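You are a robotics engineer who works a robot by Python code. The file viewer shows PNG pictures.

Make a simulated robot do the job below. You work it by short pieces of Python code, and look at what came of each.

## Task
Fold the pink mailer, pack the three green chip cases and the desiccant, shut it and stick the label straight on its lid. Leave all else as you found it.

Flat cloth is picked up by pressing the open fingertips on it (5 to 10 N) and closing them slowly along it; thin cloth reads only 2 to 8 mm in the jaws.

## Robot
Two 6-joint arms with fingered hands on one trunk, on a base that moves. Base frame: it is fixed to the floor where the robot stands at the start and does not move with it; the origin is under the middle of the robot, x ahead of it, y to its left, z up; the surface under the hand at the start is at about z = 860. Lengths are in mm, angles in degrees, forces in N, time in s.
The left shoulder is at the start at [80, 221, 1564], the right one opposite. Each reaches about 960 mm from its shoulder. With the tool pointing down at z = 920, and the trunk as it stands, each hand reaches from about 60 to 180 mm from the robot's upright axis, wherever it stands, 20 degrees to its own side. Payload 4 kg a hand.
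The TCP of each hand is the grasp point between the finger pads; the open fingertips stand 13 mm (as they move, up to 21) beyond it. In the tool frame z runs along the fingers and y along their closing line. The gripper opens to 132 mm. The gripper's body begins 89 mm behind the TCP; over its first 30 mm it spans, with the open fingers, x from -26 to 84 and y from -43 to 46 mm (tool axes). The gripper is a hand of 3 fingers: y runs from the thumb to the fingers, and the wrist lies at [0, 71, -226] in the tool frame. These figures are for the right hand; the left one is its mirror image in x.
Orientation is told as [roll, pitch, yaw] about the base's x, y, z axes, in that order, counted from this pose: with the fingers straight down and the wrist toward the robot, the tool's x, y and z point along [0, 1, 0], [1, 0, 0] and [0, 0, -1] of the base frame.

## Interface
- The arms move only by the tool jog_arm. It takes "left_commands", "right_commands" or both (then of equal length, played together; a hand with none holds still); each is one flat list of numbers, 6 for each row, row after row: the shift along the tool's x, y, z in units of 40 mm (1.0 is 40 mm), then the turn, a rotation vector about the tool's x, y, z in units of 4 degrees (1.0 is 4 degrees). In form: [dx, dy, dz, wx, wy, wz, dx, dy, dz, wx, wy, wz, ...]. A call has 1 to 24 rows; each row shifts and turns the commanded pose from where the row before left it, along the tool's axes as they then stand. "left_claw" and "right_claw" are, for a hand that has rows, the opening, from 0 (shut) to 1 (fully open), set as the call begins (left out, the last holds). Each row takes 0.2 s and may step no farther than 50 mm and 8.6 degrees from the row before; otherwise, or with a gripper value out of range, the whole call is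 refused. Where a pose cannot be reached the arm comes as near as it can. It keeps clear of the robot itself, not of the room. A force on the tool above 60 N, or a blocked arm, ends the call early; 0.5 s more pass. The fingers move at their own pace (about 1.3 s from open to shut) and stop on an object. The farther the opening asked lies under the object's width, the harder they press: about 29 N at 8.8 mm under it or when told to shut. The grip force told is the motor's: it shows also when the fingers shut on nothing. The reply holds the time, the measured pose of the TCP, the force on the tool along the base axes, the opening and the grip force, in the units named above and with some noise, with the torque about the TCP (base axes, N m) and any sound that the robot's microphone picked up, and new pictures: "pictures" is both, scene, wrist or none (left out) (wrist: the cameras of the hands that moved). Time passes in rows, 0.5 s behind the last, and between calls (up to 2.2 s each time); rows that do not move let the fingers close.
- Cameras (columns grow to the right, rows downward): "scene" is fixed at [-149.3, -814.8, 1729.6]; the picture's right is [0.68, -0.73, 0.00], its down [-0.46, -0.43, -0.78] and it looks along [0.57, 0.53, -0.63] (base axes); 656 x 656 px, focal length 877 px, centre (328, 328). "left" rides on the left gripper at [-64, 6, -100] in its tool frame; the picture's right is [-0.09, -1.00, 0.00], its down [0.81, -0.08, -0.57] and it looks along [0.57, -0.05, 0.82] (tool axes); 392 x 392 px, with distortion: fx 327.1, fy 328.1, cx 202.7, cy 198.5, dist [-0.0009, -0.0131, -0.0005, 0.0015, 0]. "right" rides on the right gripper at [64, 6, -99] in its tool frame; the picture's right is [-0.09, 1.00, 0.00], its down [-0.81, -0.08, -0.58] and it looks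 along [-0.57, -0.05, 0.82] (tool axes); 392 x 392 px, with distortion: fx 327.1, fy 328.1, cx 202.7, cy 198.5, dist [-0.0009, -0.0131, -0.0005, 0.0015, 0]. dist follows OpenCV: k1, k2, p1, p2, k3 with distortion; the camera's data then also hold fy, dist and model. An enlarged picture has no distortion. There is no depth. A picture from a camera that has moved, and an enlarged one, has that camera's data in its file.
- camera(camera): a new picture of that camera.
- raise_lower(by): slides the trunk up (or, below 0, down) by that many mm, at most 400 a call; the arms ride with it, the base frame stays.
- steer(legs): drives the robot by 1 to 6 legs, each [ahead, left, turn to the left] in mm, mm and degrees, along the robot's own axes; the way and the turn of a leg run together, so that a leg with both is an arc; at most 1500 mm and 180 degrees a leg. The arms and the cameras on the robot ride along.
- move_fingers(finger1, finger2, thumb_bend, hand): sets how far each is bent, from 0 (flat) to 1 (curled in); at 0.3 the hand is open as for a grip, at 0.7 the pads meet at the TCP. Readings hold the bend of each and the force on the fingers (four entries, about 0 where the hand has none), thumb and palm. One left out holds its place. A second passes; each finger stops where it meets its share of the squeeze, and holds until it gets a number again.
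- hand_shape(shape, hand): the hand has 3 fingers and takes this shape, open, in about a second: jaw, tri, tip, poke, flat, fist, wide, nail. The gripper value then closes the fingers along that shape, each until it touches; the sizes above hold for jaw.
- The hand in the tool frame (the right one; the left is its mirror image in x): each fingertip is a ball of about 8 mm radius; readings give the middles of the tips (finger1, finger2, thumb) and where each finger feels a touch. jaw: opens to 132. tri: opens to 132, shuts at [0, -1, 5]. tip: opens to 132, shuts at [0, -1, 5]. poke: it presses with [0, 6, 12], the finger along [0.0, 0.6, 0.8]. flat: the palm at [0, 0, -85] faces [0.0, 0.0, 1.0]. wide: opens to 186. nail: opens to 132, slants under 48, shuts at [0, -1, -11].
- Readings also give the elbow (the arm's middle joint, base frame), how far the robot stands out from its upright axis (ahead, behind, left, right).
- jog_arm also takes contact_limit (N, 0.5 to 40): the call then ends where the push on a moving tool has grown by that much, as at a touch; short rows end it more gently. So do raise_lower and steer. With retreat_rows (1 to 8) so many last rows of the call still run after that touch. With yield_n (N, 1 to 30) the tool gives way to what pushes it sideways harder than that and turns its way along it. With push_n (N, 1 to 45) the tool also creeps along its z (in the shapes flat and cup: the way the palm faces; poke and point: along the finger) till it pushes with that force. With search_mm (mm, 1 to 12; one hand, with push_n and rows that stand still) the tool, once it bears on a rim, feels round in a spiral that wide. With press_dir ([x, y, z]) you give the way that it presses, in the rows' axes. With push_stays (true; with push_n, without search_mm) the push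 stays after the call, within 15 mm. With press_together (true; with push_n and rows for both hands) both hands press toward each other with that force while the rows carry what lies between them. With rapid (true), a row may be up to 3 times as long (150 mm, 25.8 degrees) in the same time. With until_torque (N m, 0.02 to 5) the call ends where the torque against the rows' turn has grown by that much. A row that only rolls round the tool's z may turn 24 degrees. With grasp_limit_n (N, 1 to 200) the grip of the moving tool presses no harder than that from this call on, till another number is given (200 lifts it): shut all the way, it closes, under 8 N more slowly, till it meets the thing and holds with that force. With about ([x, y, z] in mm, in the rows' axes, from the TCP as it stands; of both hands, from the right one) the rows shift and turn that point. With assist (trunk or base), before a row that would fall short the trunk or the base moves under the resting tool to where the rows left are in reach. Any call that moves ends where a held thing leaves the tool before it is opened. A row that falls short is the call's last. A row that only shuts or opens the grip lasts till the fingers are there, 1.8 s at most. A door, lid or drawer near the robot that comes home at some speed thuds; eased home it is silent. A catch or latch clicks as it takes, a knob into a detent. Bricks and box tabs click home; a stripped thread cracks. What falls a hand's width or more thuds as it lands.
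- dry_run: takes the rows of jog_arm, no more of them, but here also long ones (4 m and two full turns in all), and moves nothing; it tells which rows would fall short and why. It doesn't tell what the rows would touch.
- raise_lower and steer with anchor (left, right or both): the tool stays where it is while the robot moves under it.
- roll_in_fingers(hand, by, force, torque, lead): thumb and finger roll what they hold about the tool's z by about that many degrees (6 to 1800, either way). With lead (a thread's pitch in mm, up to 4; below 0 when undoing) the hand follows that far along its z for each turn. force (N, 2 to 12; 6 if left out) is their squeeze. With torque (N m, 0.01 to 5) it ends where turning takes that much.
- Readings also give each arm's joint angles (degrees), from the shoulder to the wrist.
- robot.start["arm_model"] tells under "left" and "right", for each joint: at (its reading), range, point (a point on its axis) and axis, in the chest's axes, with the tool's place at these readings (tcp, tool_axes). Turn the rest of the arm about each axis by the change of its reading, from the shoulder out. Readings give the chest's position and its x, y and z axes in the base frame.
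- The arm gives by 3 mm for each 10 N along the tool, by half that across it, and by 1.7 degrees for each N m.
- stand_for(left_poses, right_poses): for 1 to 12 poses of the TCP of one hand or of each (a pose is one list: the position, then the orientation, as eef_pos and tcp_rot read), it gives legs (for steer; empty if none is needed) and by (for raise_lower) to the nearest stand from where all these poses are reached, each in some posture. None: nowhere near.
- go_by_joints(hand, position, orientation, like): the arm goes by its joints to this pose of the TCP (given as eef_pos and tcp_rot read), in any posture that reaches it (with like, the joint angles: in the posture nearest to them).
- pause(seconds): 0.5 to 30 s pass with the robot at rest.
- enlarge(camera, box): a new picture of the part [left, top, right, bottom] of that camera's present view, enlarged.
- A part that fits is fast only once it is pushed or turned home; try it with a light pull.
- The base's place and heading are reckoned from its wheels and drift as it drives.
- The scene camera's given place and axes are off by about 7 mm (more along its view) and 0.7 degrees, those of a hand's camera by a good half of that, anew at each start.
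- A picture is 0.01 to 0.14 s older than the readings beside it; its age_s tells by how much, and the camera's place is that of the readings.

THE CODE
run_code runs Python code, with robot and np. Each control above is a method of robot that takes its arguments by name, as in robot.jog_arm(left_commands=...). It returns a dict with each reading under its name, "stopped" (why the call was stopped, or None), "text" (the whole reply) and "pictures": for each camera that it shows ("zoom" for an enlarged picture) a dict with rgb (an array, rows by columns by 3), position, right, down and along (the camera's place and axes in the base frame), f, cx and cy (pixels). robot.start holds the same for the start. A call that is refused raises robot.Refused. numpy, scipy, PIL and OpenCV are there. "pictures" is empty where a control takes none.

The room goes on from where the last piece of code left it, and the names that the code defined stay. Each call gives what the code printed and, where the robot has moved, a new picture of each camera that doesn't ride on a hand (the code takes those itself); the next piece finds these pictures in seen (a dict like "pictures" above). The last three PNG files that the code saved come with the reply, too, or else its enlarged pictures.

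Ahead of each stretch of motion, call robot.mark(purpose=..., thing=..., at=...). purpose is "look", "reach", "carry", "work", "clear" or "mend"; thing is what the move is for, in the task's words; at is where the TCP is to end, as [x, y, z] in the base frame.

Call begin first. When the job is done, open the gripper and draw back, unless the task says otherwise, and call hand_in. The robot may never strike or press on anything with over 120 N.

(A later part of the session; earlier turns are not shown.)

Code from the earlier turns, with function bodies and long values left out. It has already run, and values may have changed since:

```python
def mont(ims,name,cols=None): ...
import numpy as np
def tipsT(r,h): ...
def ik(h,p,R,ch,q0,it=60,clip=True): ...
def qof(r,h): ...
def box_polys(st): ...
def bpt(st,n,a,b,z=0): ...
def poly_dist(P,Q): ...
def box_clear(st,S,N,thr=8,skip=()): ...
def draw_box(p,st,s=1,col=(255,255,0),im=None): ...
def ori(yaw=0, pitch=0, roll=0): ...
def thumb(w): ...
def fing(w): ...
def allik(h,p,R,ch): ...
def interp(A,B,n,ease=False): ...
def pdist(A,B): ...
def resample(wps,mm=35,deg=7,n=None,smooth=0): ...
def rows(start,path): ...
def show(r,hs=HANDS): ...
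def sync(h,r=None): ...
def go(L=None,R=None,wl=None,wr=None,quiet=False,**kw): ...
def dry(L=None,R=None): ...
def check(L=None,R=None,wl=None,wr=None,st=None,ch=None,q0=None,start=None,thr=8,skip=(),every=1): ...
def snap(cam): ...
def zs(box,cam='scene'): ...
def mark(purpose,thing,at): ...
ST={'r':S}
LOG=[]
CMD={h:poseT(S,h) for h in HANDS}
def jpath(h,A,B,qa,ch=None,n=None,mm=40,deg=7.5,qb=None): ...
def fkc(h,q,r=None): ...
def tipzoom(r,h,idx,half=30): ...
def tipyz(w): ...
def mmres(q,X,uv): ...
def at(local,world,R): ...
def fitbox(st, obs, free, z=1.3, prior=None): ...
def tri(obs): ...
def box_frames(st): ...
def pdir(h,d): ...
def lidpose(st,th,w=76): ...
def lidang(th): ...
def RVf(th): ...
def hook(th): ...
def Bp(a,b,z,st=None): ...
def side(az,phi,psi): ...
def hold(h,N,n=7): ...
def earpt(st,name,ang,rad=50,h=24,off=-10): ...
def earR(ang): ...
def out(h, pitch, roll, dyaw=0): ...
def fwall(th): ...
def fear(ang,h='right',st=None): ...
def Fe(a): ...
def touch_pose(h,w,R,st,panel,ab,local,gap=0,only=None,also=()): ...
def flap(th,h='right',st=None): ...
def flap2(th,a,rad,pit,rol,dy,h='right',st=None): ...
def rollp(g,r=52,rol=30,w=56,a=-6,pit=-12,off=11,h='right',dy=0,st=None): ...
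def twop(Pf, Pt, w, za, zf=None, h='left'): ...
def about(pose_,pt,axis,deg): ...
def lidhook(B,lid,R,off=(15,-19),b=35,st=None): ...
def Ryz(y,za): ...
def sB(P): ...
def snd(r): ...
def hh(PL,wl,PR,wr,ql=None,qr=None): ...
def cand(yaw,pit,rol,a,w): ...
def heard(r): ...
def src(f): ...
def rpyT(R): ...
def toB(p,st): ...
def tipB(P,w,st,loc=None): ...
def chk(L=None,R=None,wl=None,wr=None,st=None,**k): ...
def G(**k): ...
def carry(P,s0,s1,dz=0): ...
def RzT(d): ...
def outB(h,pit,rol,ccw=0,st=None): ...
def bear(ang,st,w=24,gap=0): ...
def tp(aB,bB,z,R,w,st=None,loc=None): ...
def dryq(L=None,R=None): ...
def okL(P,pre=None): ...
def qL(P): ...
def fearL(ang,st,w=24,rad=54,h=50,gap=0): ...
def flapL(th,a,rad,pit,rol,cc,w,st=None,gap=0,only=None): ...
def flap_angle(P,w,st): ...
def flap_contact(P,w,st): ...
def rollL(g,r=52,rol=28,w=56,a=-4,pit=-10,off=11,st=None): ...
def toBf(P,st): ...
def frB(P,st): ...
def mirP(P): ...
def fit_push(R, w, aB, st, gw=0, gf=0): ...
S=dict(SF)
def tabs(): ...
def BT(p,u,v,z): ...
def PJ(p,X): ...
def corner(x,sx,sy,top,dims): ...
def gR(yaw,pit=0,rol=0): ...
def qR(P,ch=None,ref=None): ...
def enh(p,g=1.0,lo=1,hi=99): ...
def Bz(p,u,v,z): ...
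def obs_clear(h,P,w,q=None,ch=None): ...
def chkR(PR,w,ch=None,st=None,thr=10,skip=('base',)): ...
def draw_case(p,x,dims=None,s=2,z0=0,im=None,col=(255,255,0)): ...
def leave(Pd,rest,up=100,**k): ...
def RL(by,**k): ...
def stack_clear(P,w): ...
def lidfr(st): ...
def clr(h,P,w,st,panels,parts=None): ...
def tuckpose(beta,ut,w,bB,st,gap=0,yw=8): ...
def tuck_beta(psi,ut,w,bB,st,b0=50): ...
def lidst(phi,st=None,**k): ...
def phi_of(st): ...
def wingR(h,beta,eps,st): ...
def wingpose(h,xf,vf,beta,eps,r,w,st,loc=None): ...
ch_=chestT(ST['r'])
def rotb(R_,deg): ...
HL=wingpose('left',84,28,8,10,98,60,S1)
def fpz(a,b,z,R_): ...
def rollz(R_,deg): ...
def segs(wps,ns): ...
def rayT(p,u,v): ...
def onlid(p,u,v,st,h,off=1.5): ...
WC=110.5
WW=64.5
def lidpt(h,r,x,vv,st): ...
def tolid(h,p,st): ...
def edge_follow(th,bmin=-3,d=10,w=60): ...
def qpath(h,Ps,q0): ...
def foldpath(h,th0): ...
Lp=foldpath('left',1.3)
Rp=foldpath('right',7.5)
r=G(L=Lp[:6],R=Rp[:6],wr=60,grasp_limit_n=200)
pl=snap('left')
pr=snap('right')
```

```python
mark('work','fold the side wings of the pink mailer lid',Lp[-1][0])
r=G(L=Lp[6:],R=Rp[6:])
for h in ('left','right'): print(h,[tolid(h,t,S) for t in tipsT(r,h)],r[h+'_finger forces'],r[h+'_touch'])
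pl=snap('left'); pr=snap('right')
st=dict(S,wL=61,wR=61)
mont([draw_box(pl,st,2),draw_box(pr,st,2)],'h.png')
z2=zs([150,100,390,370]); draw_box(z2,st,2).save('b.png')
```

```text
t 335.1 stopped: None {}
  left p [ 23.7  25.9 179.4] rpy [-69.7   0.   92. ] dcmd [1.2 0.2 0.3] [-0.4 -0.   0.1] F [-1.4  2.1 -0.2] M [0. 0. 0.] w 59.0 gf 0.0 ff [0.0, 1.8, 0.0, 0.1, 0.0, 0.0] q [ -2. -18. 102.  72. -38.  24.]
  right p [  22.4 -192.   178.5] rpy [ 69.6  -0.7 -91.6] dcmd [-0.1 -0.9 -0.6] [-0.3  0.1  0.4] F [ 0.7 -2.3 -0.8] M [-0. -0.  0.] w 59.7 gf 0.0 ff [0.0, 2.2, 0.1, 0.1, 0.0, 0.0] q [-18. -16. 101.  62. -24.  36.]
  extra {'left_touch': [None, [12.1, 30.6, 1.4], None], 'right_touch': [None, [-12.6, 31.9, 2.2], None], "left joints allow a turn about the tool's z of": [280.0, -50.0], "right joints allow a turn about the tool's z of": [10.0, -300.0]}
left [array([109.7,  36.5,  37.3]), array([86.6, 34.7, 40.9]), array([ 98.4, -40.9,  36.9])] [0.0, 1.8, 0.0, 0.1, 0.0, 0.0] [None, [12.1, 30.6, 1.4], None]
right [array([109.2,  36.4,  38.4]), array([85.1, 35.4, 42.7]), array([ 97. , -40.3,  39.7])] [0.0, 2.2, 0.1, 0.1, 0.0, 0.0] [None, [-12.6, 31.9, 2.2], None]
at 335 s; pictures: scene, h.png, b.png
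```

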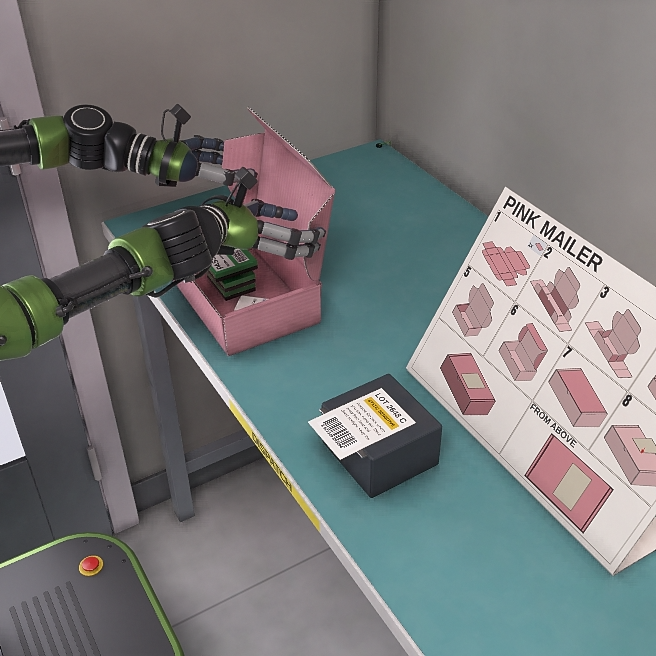

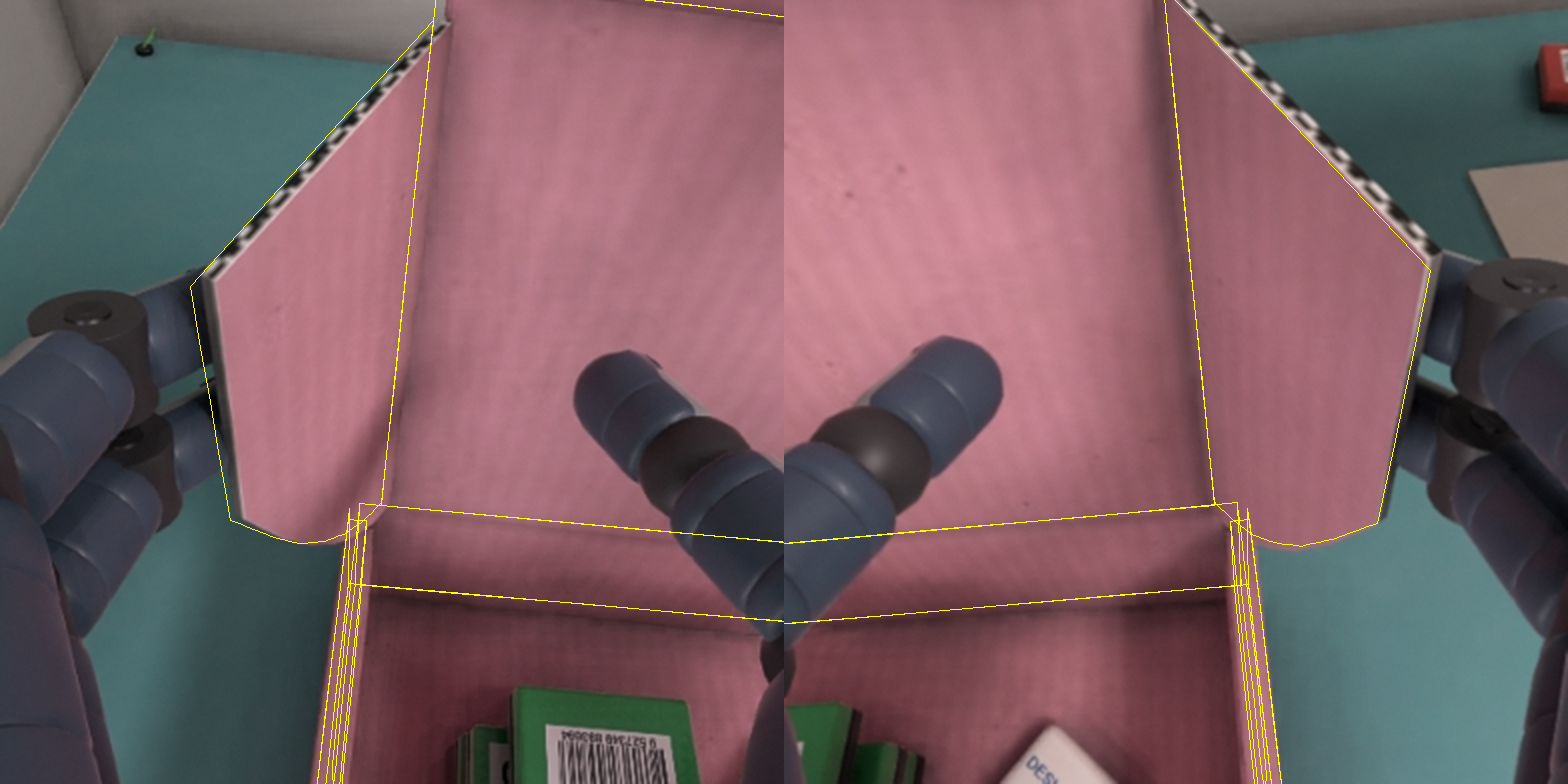

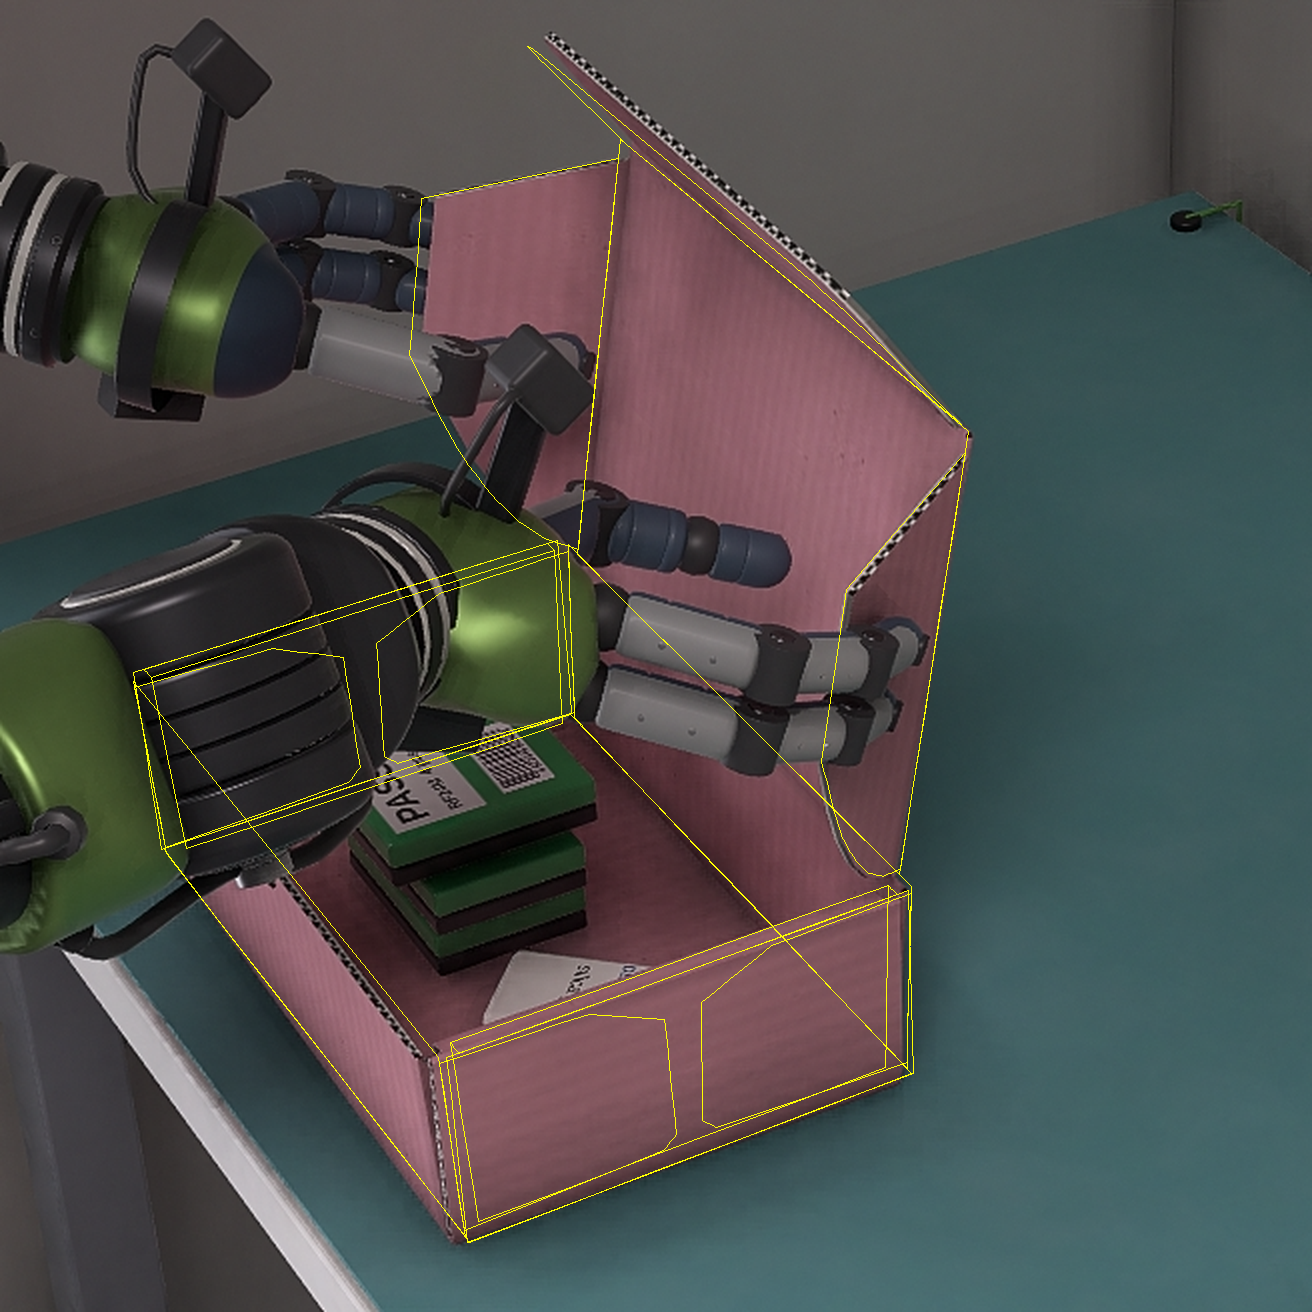

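```python
S.update(a=-38.3,lid=-9.6,wL=61,wR=61,tuck=45)
loc0=np.array([0,0,5.])
for h in ('left','right'): print(tolid(h,CMD[h][0]+CMD[h][1]@loc0,S))
EL=wingpose('left',-1.5,41,6,10,98,3,S,loc=loc0); ER=wingpose('right',-1.5,41,6,10,98,3,S,loc=loc0)
Lp=interp(CMD['left'],EL,3)+[EL]*2; Rp=interp(CMD['right'],ER,3)+[ER]*2
print(dryq(L=Lp,R=Rp))
mark('work','fold the side wings of the pink mailer lid',EL[0])
r=G(L=Lp,R=Rp,wl=0,wr=0,grasp_limit_n=7)
for h in ('left','right'): print(h,[tolid(h,t,S) for t in tipsT(r,h)],r[h+'_finger forces'],r[h+'_touch'],r[h+'_fingertips'])
pl=snap('left'); pr=snap('right')
st=dict(S,wL=93,wR=93)
mont([draw_box(pl,st,2),draw_box(pr,st,2)],'h.png')
z2=zs([150,100,390,370]); draw_box(z2,st,2).save('b.png')
```

```text
[97.4 -1.9 39. ]
[97.4 -1.9 39. ]
ok
t 336.8 stopped: None {}
  left p [ 22.4  27.4 180.6] rpy [-68.2   1.4  83.9] dcmd [1.7 0.6 0.4] [-0.2 -0.2 -0.2] F [ 0.5  2.1 -1. ] M [-0.  0.  0.] w 36.0 gf 0.1 ff [0.7, 0.8, 0.0, 0.0, 0.0, 0.0] q [  5. -17. 102.  74. -53.  22.]
  right p [  20.6 -193.2  178. ] rpy [ 67.9   1.  -83.9] dcmd [-0.2 -1.  -2.2] [-0.3  0.   0.3] F [-0.6 -2.5 -1.6] M [ 0. -0. -0.] w 40.4 gf 0.1 ff [0.8, 0.9, 0.0, 0.0, 0.1, 0.0] q [-12. -16. 101.  70. -38.  29.]
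  extra {'left_mean force': [0.55, 1.55, -0.23], 'left_touch': [[-11.3, 30.9, 2.6], [12.5, 32.9, 1.3], None], 'right_mean force': [-0.33, -1.58, -0.07], 'right_touch': [[10.9, 32.8, 2.4], [-12.3, 33.6, 1.5], None], "left joints allow a turn about the tool's z of": [260.0, -70.0], "right joints allow a turn about the tool's z of": [50.0, -280.0]}
left [array([109.8,  36.1,  33.8]), array([87. , 38. , 37.7]), array([ 99.8, -16.4,  42.1])] [0.7, 0.8, 0.0, 0.0, 0.0, 0.0] [[-11.3, 30.9, 2.6], [12.5, 32.9, 1.3], None] [[-11.2, 37.4, 4.6], [11.9, 38.9, 4.5], [-0.8, -15.7, 3.8]]
right [array([107.5,  36.5,  34.8]), array([83.9, 39.5, 38.8]), array([ 96.4, -18.1,  42.9])] [0.8, 0.9, 0.0, 0.0, 0.1, 0.0] [[10.9, 32.8, 2.4], [-12.3, 33.6, 1.5], None] [[11.7, 37.5, 4.8], [-12.3, 39.9, 4.7], [0.6, -17.7, 4.6]]
at 338 s; pictures: scene, h.png, b.png
```

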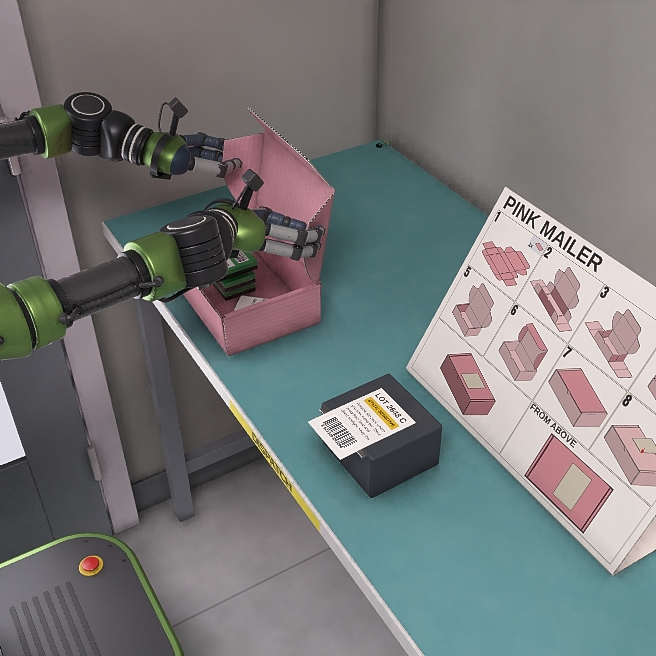

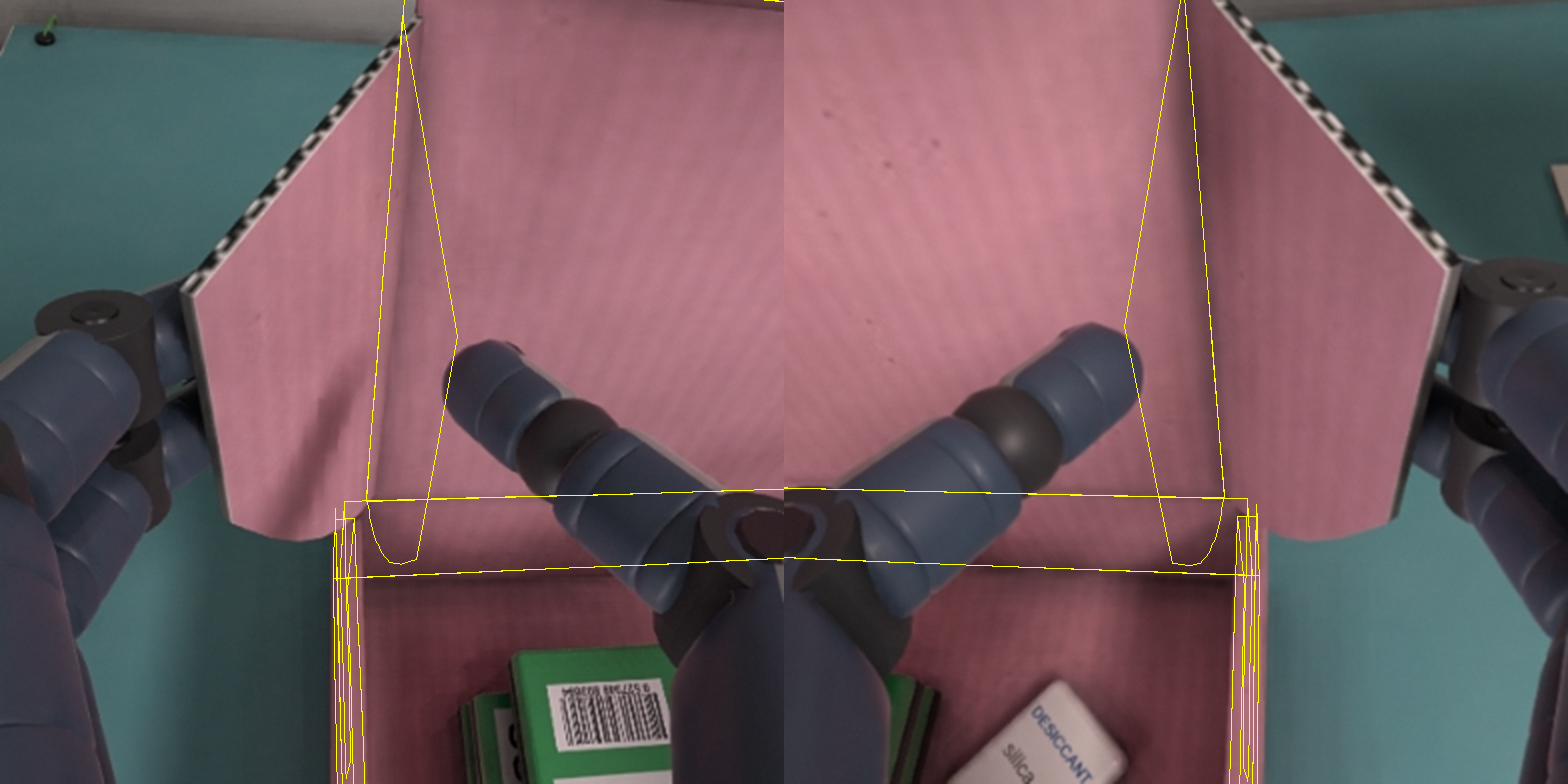

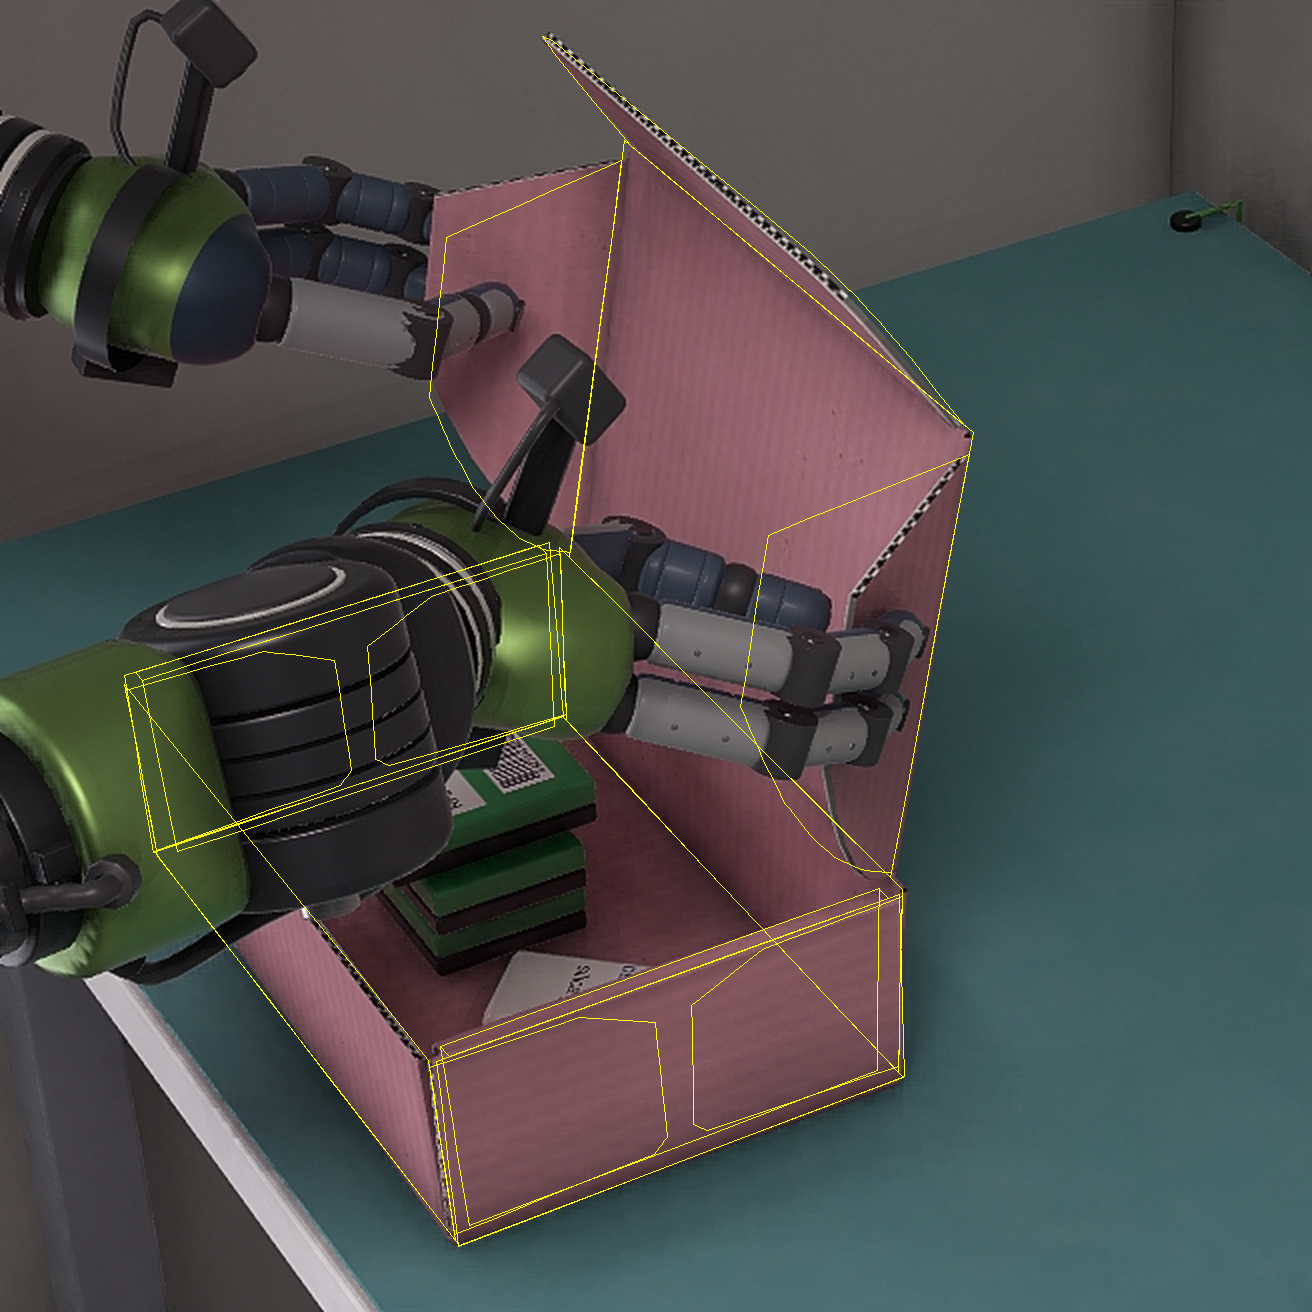

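```python
c=robot.camera(camera='left'); print(c.keys()); print(c['text'][:1500])
pl=snap('left'); pr=snap('right')
mont([draw_box(pl,S,2),draw_box(pr,S,2)],'h.png')
```

```text
dict_keys(['stopped', 'text', 'taken', 'pictures'])
taken
at 341 s; pictures: h.png
```

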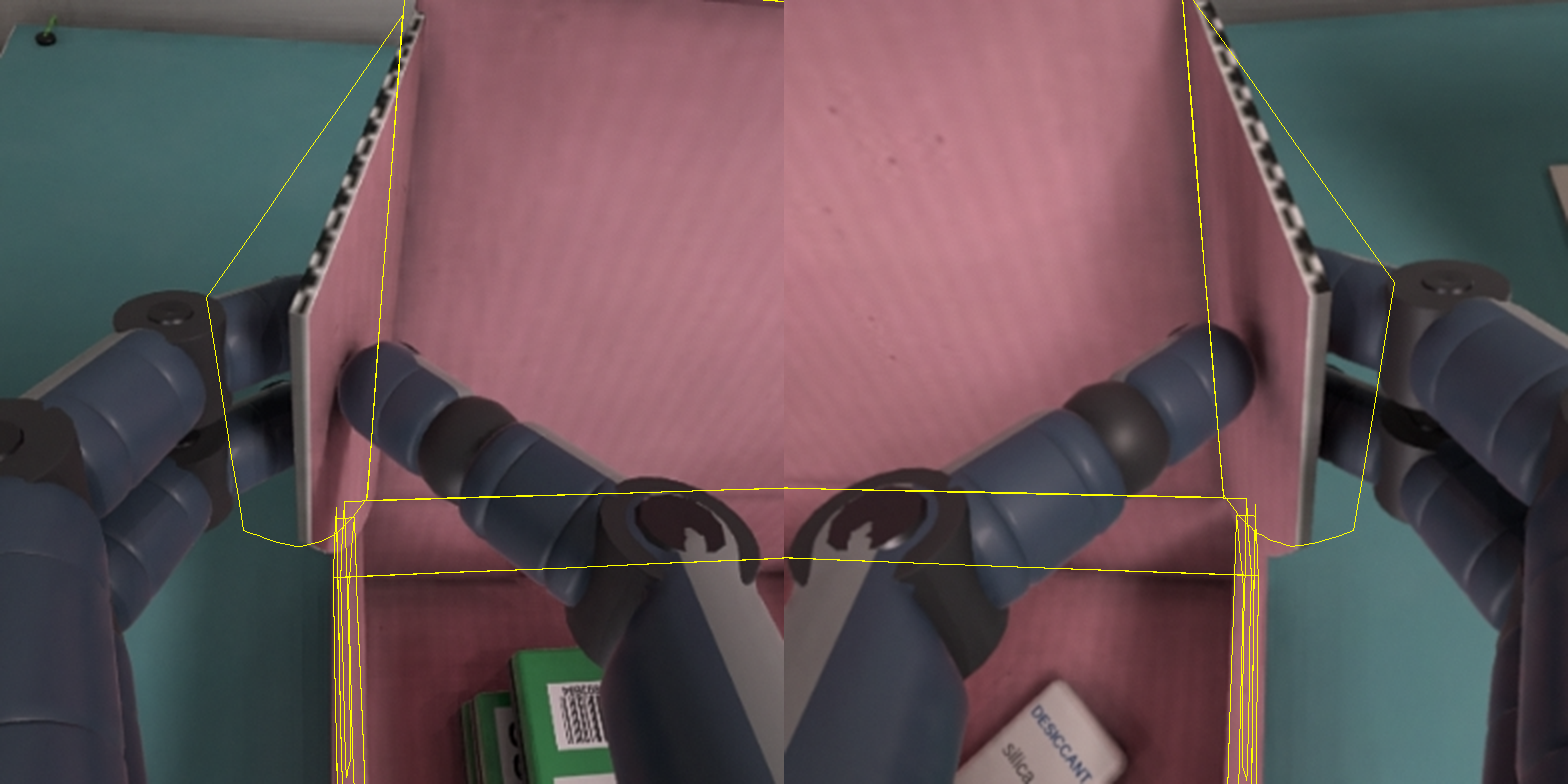

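```python
r=robot.pause(seconds=0.5); ST['r']=r; LOG.append(r); show(r)
for h in ('left','right'): print(h,[tolid(h,t,S) for t in tipsT(r,h)],r[h+'_finger forces'],r[h+'_touch'],r[h+'_fingertips'],r[h+'_bend'])
pl=snap('left'); pr=snap('right')
st=dict(S,wL=76,wR=76)
mont([draw_box(pl,st,2),draw_box(pr,st,2)],'h.png')
```

```text
t 343.1 stopped: None {}
  left p [ 22.   27.5 180.9] rpy [-68.2   1.3  83.9] dcmd [1.3 0.7 0.7] [-0.1 -0.2 -0.2] F [-0.3  3.3 -0.2] M [-0. -0. -0.] w 10.6 gf 7.0 ff [1.4, 0.9, 0.0, 0.1, 0.2, 0.0] q [  5. -17. 102.  74. -53.  22.]
  right p [  20.2 -193.4  178.3] rpy [ 67.9   1.  -84. ] dcmd [-0.5 -1.2 -1.9] [-0.3  0.   0.2] F [ 0.3 -1.4  0.7] M [ 0. -0. -0.] w 9.9 gf 7.5 ff [1.4, 0.9, 0.0, 0.0, 0.0, 0.0] q [-12. -16. 102.  69. -38.  29.]
  extra {'left_mean force': [0.85, 1.72, 0.13], 'left_touch': [[-11.4, 16.9, 2.9], [12.0, 17.7, 3.0], None], 'right_mean force': [-1.09, -2.34, 0.11], 'right_touch': [[10.4, 18.2, 3.2], [-11.8, 17.8, 4.2], None]}
left [array([111.1,  22.6,  36.1]), array([87. , 24.5, 40.3]), array([100.3,   5.4,  43.4])] [1.4, 0.9, 0.0, 0.1, 0.2, 0.0] [[-11.4, 16.9, 2.9], [12.0, 17.7, 3.0], None] [[-12.2, 23.7, 4.1], [12.3, 25.1, 3.9], [-0.6, 5.8, 0.7]] [0.61, 0.6, 0.7]
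right [array([107.3,  23.3,  37.4]), array([84.2, 24.6, 40.6]), array([96.4,  5.5, 43.7])] [1.4, 0.9, 0.0, 0.0, 0.0, 0.0] [[10.4, 18.2, 3.2], [-11.8, 17.8, 4.2], None] [[11.2, 23.9, 4.2], [-12.1, 24.8, 5.0], [-0.2, 5.5, 1.8]] [0.6, 0.6, 0.7]
at 344 s; pictures: scene, h.png
```

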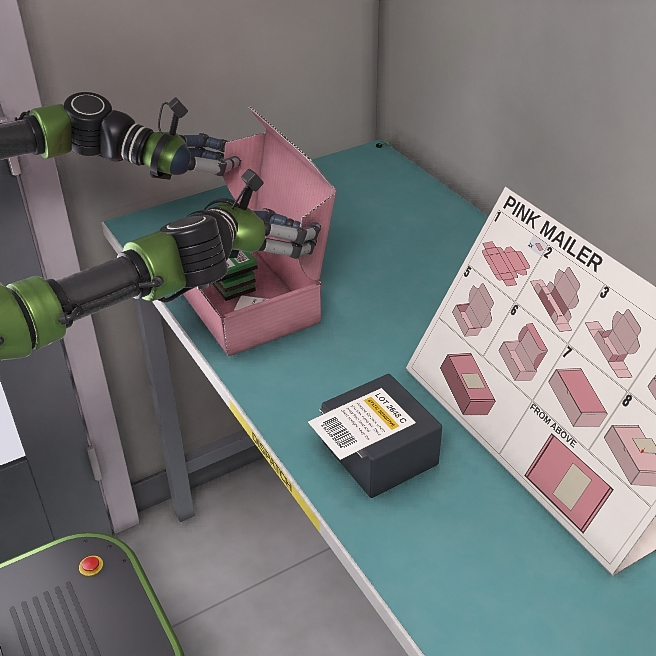

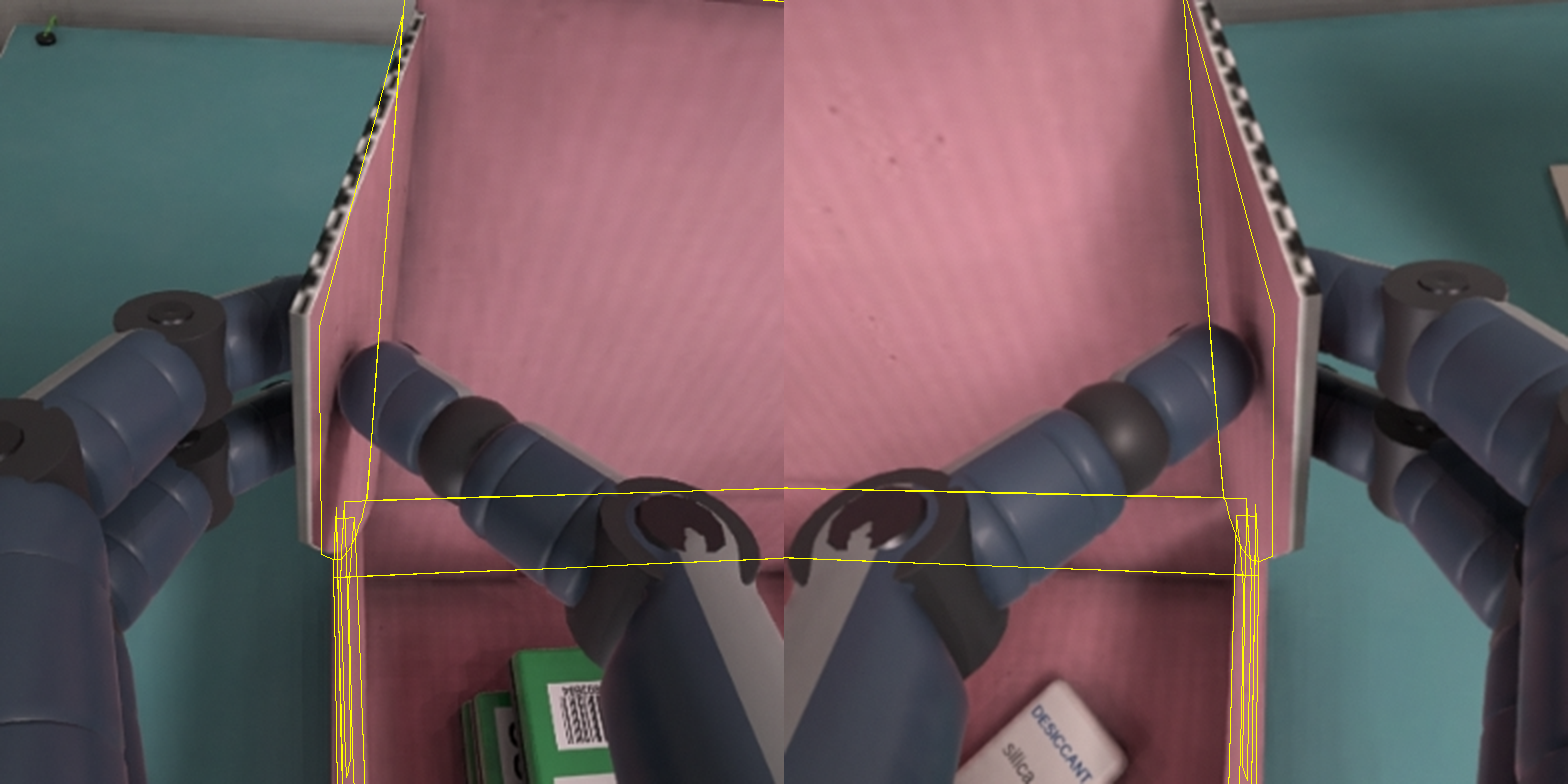

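```python
locp=np.array([0,14.5,2.8])
for h in ('left','right'): print(tolid(h,CMD[h][0]+CMD[h][1]@locp,S))
EL=wingpose('left',-2.5,43,3,10,98,3,S,loc=locp); ER=wingpose('right',-2.5,43,3,10,98,3,S,loc=locp)
Lp=interp(CMD['left'],EL,5); Rp=interp(CMD['right'],ER,5)
print(dryq(L=Lp,R=Rp),hh(EL,3,ER,3))
mark('work','fold the side wings of the pink mailer lid',EL[0])
r=G(L=Lp,R=Rp,wl=0,wr=0,grasp_limit_n=16)
for h in ('left','right'): print(h,[tolid(h,t,S) for t in tipsT(r,h)],r[h+'_finger forces'],r[h+'_touch'],r[h+'_fingertips'],r[h+'_bend'])
pl=snap('left'); pr=snap('right')
st=dict(S,wL=95,wR=95)
mont([draw_box(pl,st,2),draw_box(pr,st,2)],'h.png')
z2=zs([150,100,390,370]); draw_box(z2,st,2).save('b.png')
```

```text
[98.4 13.1 41.6]
[98.4 13.1 41.6]
ok (np.float64(88.1), np.str_('th'), np.str_('th'))
t 347.1 stopped: None {}
  left p [ 20.6  11.3 178.9] rpy [-67.9   0.7  87.2] dcmd [ 0.6  0.3 -1.1] [-0.1  0.   0.2] F [-1.4  2.8  2.3] M [ 0.  -0.   0.1] w 9.4 gf 15.8 ff [7.0, 4.3, 0.0, 0.1, 7.9, 0.0] q [ -1. -18. 103.  71. -44.  26.]
  right p [  17.2 -177.2  179.6] rpy [ 68.4   0.5 -87. ] dcmd [-2.8 -0.8 -0.4] [-0.1 -0.5  0.1] F [ 0.9 -3.5  1.1] M [-0.1 -0.  -0.1] w 9.8 gf 16.0 ff [7.0, 4.1, 0.0, 0.0, 7.3, 0.1] q [-18. -16. 101.  65. -30.  34.]
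  extra {'left_touch': [[-12.3, 17.3, 4.1], [10.4, 17.1, 4.1], [-0.3, 12.4, 0.2]], 'right_touch': [[12.2, 18.0, 5.2], [-11.4, 17.4, 4.0], [-0.1, 13.3, -1.2]], "left joints allow a turn about the tool's z of": [270.0, -60.0], "right joints allow a turn about the tool's z of": [20.0, -290.0]}
left [array([108.5,   5.3,  38.1]), array([85.1,  5.6, 43.1]), array([97.7, -9.5, 45.3])] [7.0, 4.3, 0.0, 0.1, 7.9, 0.0] [[-12.3, 17.3, 4.1], [10.4, 17.1, 4.1], [-0.3, 12.4, 0.2]] [[-11.9, 22.1, 4.5], [12.0, 22.2, 3.6], [-0.2, 7.0, 0.0]] [0.62, 0.62, 0.7]
right [array([109.3,   6.6,  41.7]), array([84.6,  6.2, 45.7]), array([97.4, -8.8, 49.1])] [7.0, 4.1, 0.0, 0.0, 7.3, 0.1] [[12.2, 18.0, 5.2], [-11.4, 17.4, 4.0], [-0.1, 13.3, -1.2]] [[12.6, 23.0, 4.2], [-12.4, 22.3, 4.4], [-0.2, 7.2, -0.3]] [0.61, 0.62, 0.7]
at 347 s; pictures: scene, h.png, b.png
```

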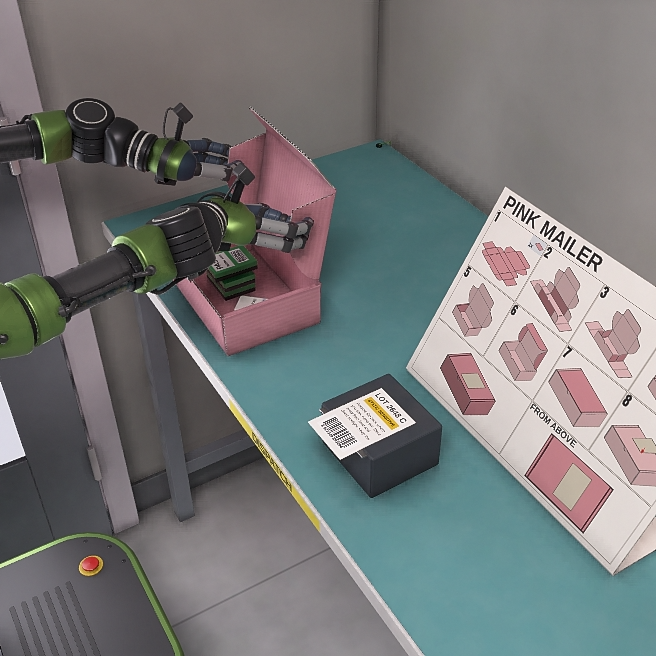

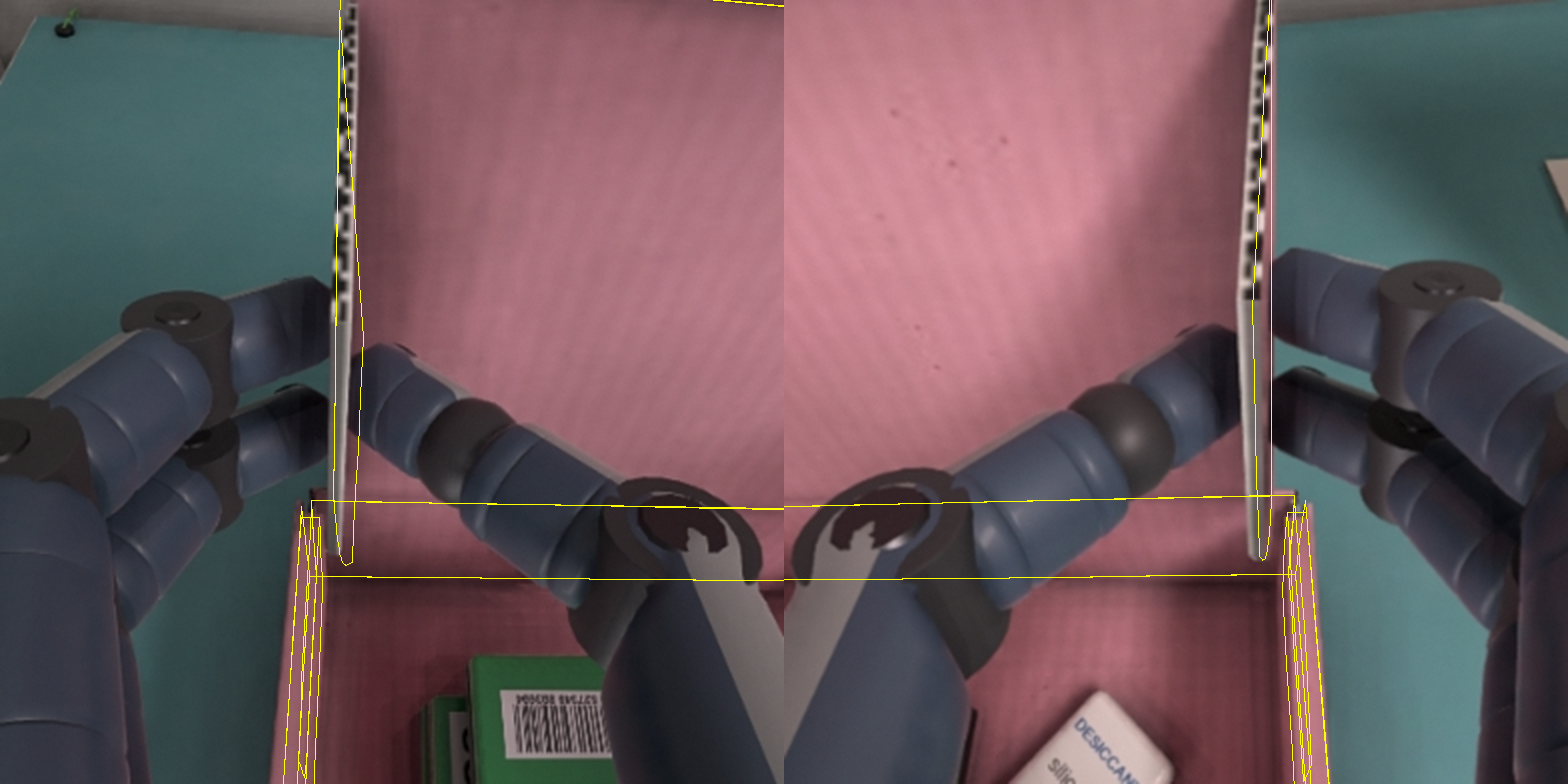

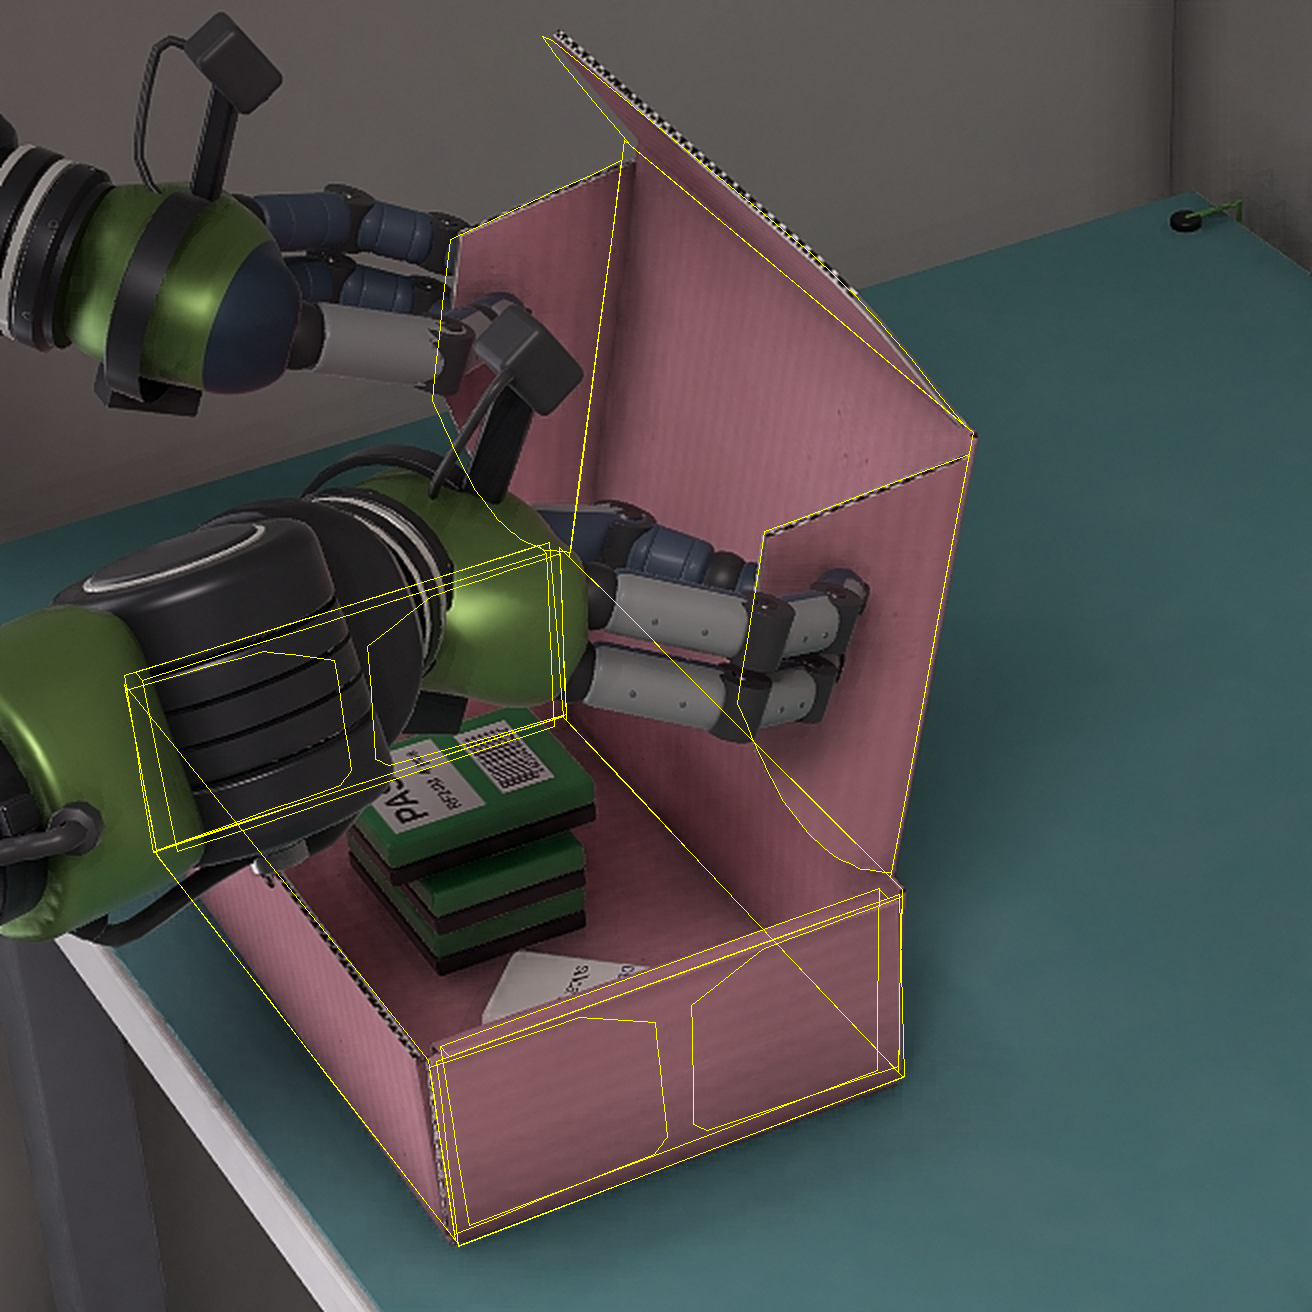

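```python
S.update(lid=-10.2,wL=93,wR=93,tuck=44)
sync('left'); sync('right')
locp=np.array([0,14.8,2.2])
pin={h:tolid(h,CMD[h][0]+CMD[h][1]@locp,S) for h in ('left','right')}; print(pin,phi_of(S))
ph0=phi_of(S); PH1=47
def tiltpath(h,n=16):
    Ps=[];sts=[]
    for i in range(1,n+1):
        t=i/n; t=0.5*t+0.5*(3*t*t-2*t**3)
        st=lidst(ph0+(PH1-ph0)*t); p=pin[h]
        Ps.append(wingpose(h,p[1]+(-2.3-p[1])*min(1,3*t),p[2],3+5*min(1,2.5*t),10+32*t,p[0]-0.6*min(1,4*t),3,st,loc=locp)); sts.append(st)
    return Ps,sts
Lp,sts=tiltpath('left'); Rp,_=tiltpath('right')
for i,(A,B,st) in enumerate(zip(Lp,Rp,sts)):
    print(i,round(phi_of(st)),A[0],np.round(pdist(A,Lp[i-1] if i else CMD['left']),1),clr('left',A,15,st,['tuck']),clr('left',A,15,st,['lid']),clr('left',A,15,st,['oL','sL','iL','F','eFL']),clr('right',B,15,st,['tuck','oR','sR','iR','F']),hh(A,15,B,15)[0])
print(dryq(L=Lp,R=Rp))
print(qpath('left',Lp,qof(r,'left'))[:,3:].T.round(0)); print(qpath('right',Rp,qof(r,'right'))[:,3:].T.round(0))
print(chkR(Rp[-1],15,st=sts[-1]))
check(L=Lp,R=Rp,wl=15,wr=15,st=sts[-1],skip=('wL','wR','lid','tuck'),every=4)
```

```text
{'left': array([96.7, -1.8, 43.8]), 'right': array([96.7, -1.3, 47.3])} -12.699999999999998
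0 -10 [ 16.5  11.3 177.9] [4.3 0.8] ('f1tip', 51.2) ('f1tip', 29.0) ('f2tip', 80.0) ('f1tip', 53.5) 81.7
1 -8 [ 11.3  11.2 176.3] [5.4 1.4] ('f1tip', 51.2) ('f1tip', 28.7) ('f2tip', 78.5) ('f1tip', 53.5) 82.4
2 -4 [  5.2  11.2 174.1] [6.5 1.7] ('f1tip', 51.3) ('f1tip', 28.4) ('f2tip', 76.4) ('f1tip', 53.5) 83.3
3 -1 [ -1.5  11.2 171.2] [7.3 1.9] ('f1tip', 51.3) ('f1tip', 28.0) ('f2tip', 73.6) ('f1tip', 53.5) 84.3
4 4 [ -8.6  11.1 167.6] [7.9 2.1] ('f1tip', 51.3) ('f1tip', 27.6) ('f2tip', 70.1) ('f1tip', 53.5) 85.4
5 8 [-15.8  11.1 163.3] [8.4 2.3] ('f1tip', 51.3) ('f1tip', 27.2) ('f2tip', 66.1) ('f1tip', 53.4) 86.5
6 13 [-22.9  11.1 158.2] [8.7 2.3] ('f1tip', 51.3) ('f1tip', 26.7) ('f2', 61.2) ('f1tip', 53.4) 87.5
7 17 [-29.5  11.1 152.6] [8.7 2.2] ('cam', 48.0) ('f1tip', 26.3) ('f2', 55.7) ('cam', 51.2) 87.3
8 22 [-35.6  11.1 146.4] [8.7 2.2] ('cam', 43.5) ('f1tip', 25.9) ('f2', 49.7) ('cam', 46.7) 87.0
9 26 [-41.1  11.1 139.8] [8.5 2.2] ('cam', 39.0) ('f1tip', 25.5) ('f2', 43.4) ('f2', 42.1) 86.8
10 31 [-45.9  11.1 133.2] [8.2 2.1] ('cam', 34.8) ('f1tip', 25.2) ('f2', 36.9) ('f2', 35.4) 86.5
11 35 [-49.9  11.1 126.6] [7.7 2. ] ('cam', 31.0) ('f1tip', 24.9) ('f2', 30.5) ('f2', 28.8) 86.2
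12 39 [-53.2  11.1 120.3] [7.1 1.8] ('cam', 27.5) ('f1tip', 24.6) ('f2', 24.4) ('f2', 22.5) 86.0
13 42 [-55.7  11.1 114.6] [6.3 1.6] ('cam', 24.4) ('f1tip', 24.3) ('f2', 18.8) ('f2', 16.6) 85.7
14 45 [-57.6  11.1 109.6] [5.3 1.3] ('cam', 21.9) ('f1tip', 24.2) ('f2', 13.8) ('f2', 11.5) 85.5
15 47 [-58.9  11.1 105.7] [4.1 1. ] ('cam', 20.0) ('f1tip', 24.0) ('f2', 9.9) ('f2', 7.5) 85.3
ok
[[ 73.  75.  78.  81.  85.  88.  91.  95.  99. 103. 106. 110. 113. 115. 117. 119.]
 [-45. -45. -46. -46. -47. -49. -50. -50. -50. -51. -51. -52. -53. -55. -56. -57.]
 [ 24.  20.  15.  10.   5.  -1.  -7. -13. -20. -26. -32. -37. -42. -47. -50. -53.]]
[[ 66.  70.  75.  80.  86.  92.  98. 105. 112. 119. 125. 131. 136. 139. 142. 144.]
 [-30. -30. -29. -29. -30. -30. -31. -31. -31. -32. -33. -35. -37. -39. -41. -43.]
 [ 34.  28.  22.  15.   7.  -1.  -9. -18. -27. -36. -44. -51. -57. -63. -66. -69.]]
Traceback (most recent call last):
  File "code278", line 19, in <module>
    print(chkR(Rp[-1],15,st=sts[-1]))
          ~~~~^^^^^^^^^^^^^^^^^^^^^^
  File "code220", line 22, in chkR
    q2,e=ik('right',*P,ch or ch_,q)[:2]; dq=np.abs(q2-q).max(); q=q2
         ~~^^^^^^^^^^^^^^^^^^^^^^^^
ValueError: setting an array element with a sequence. The requested array has an inhomogeneous shape after 2 dimensions. The detected shape was (2, 3) + inhomogeneous part.
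at 347 s; pictures: scene
```

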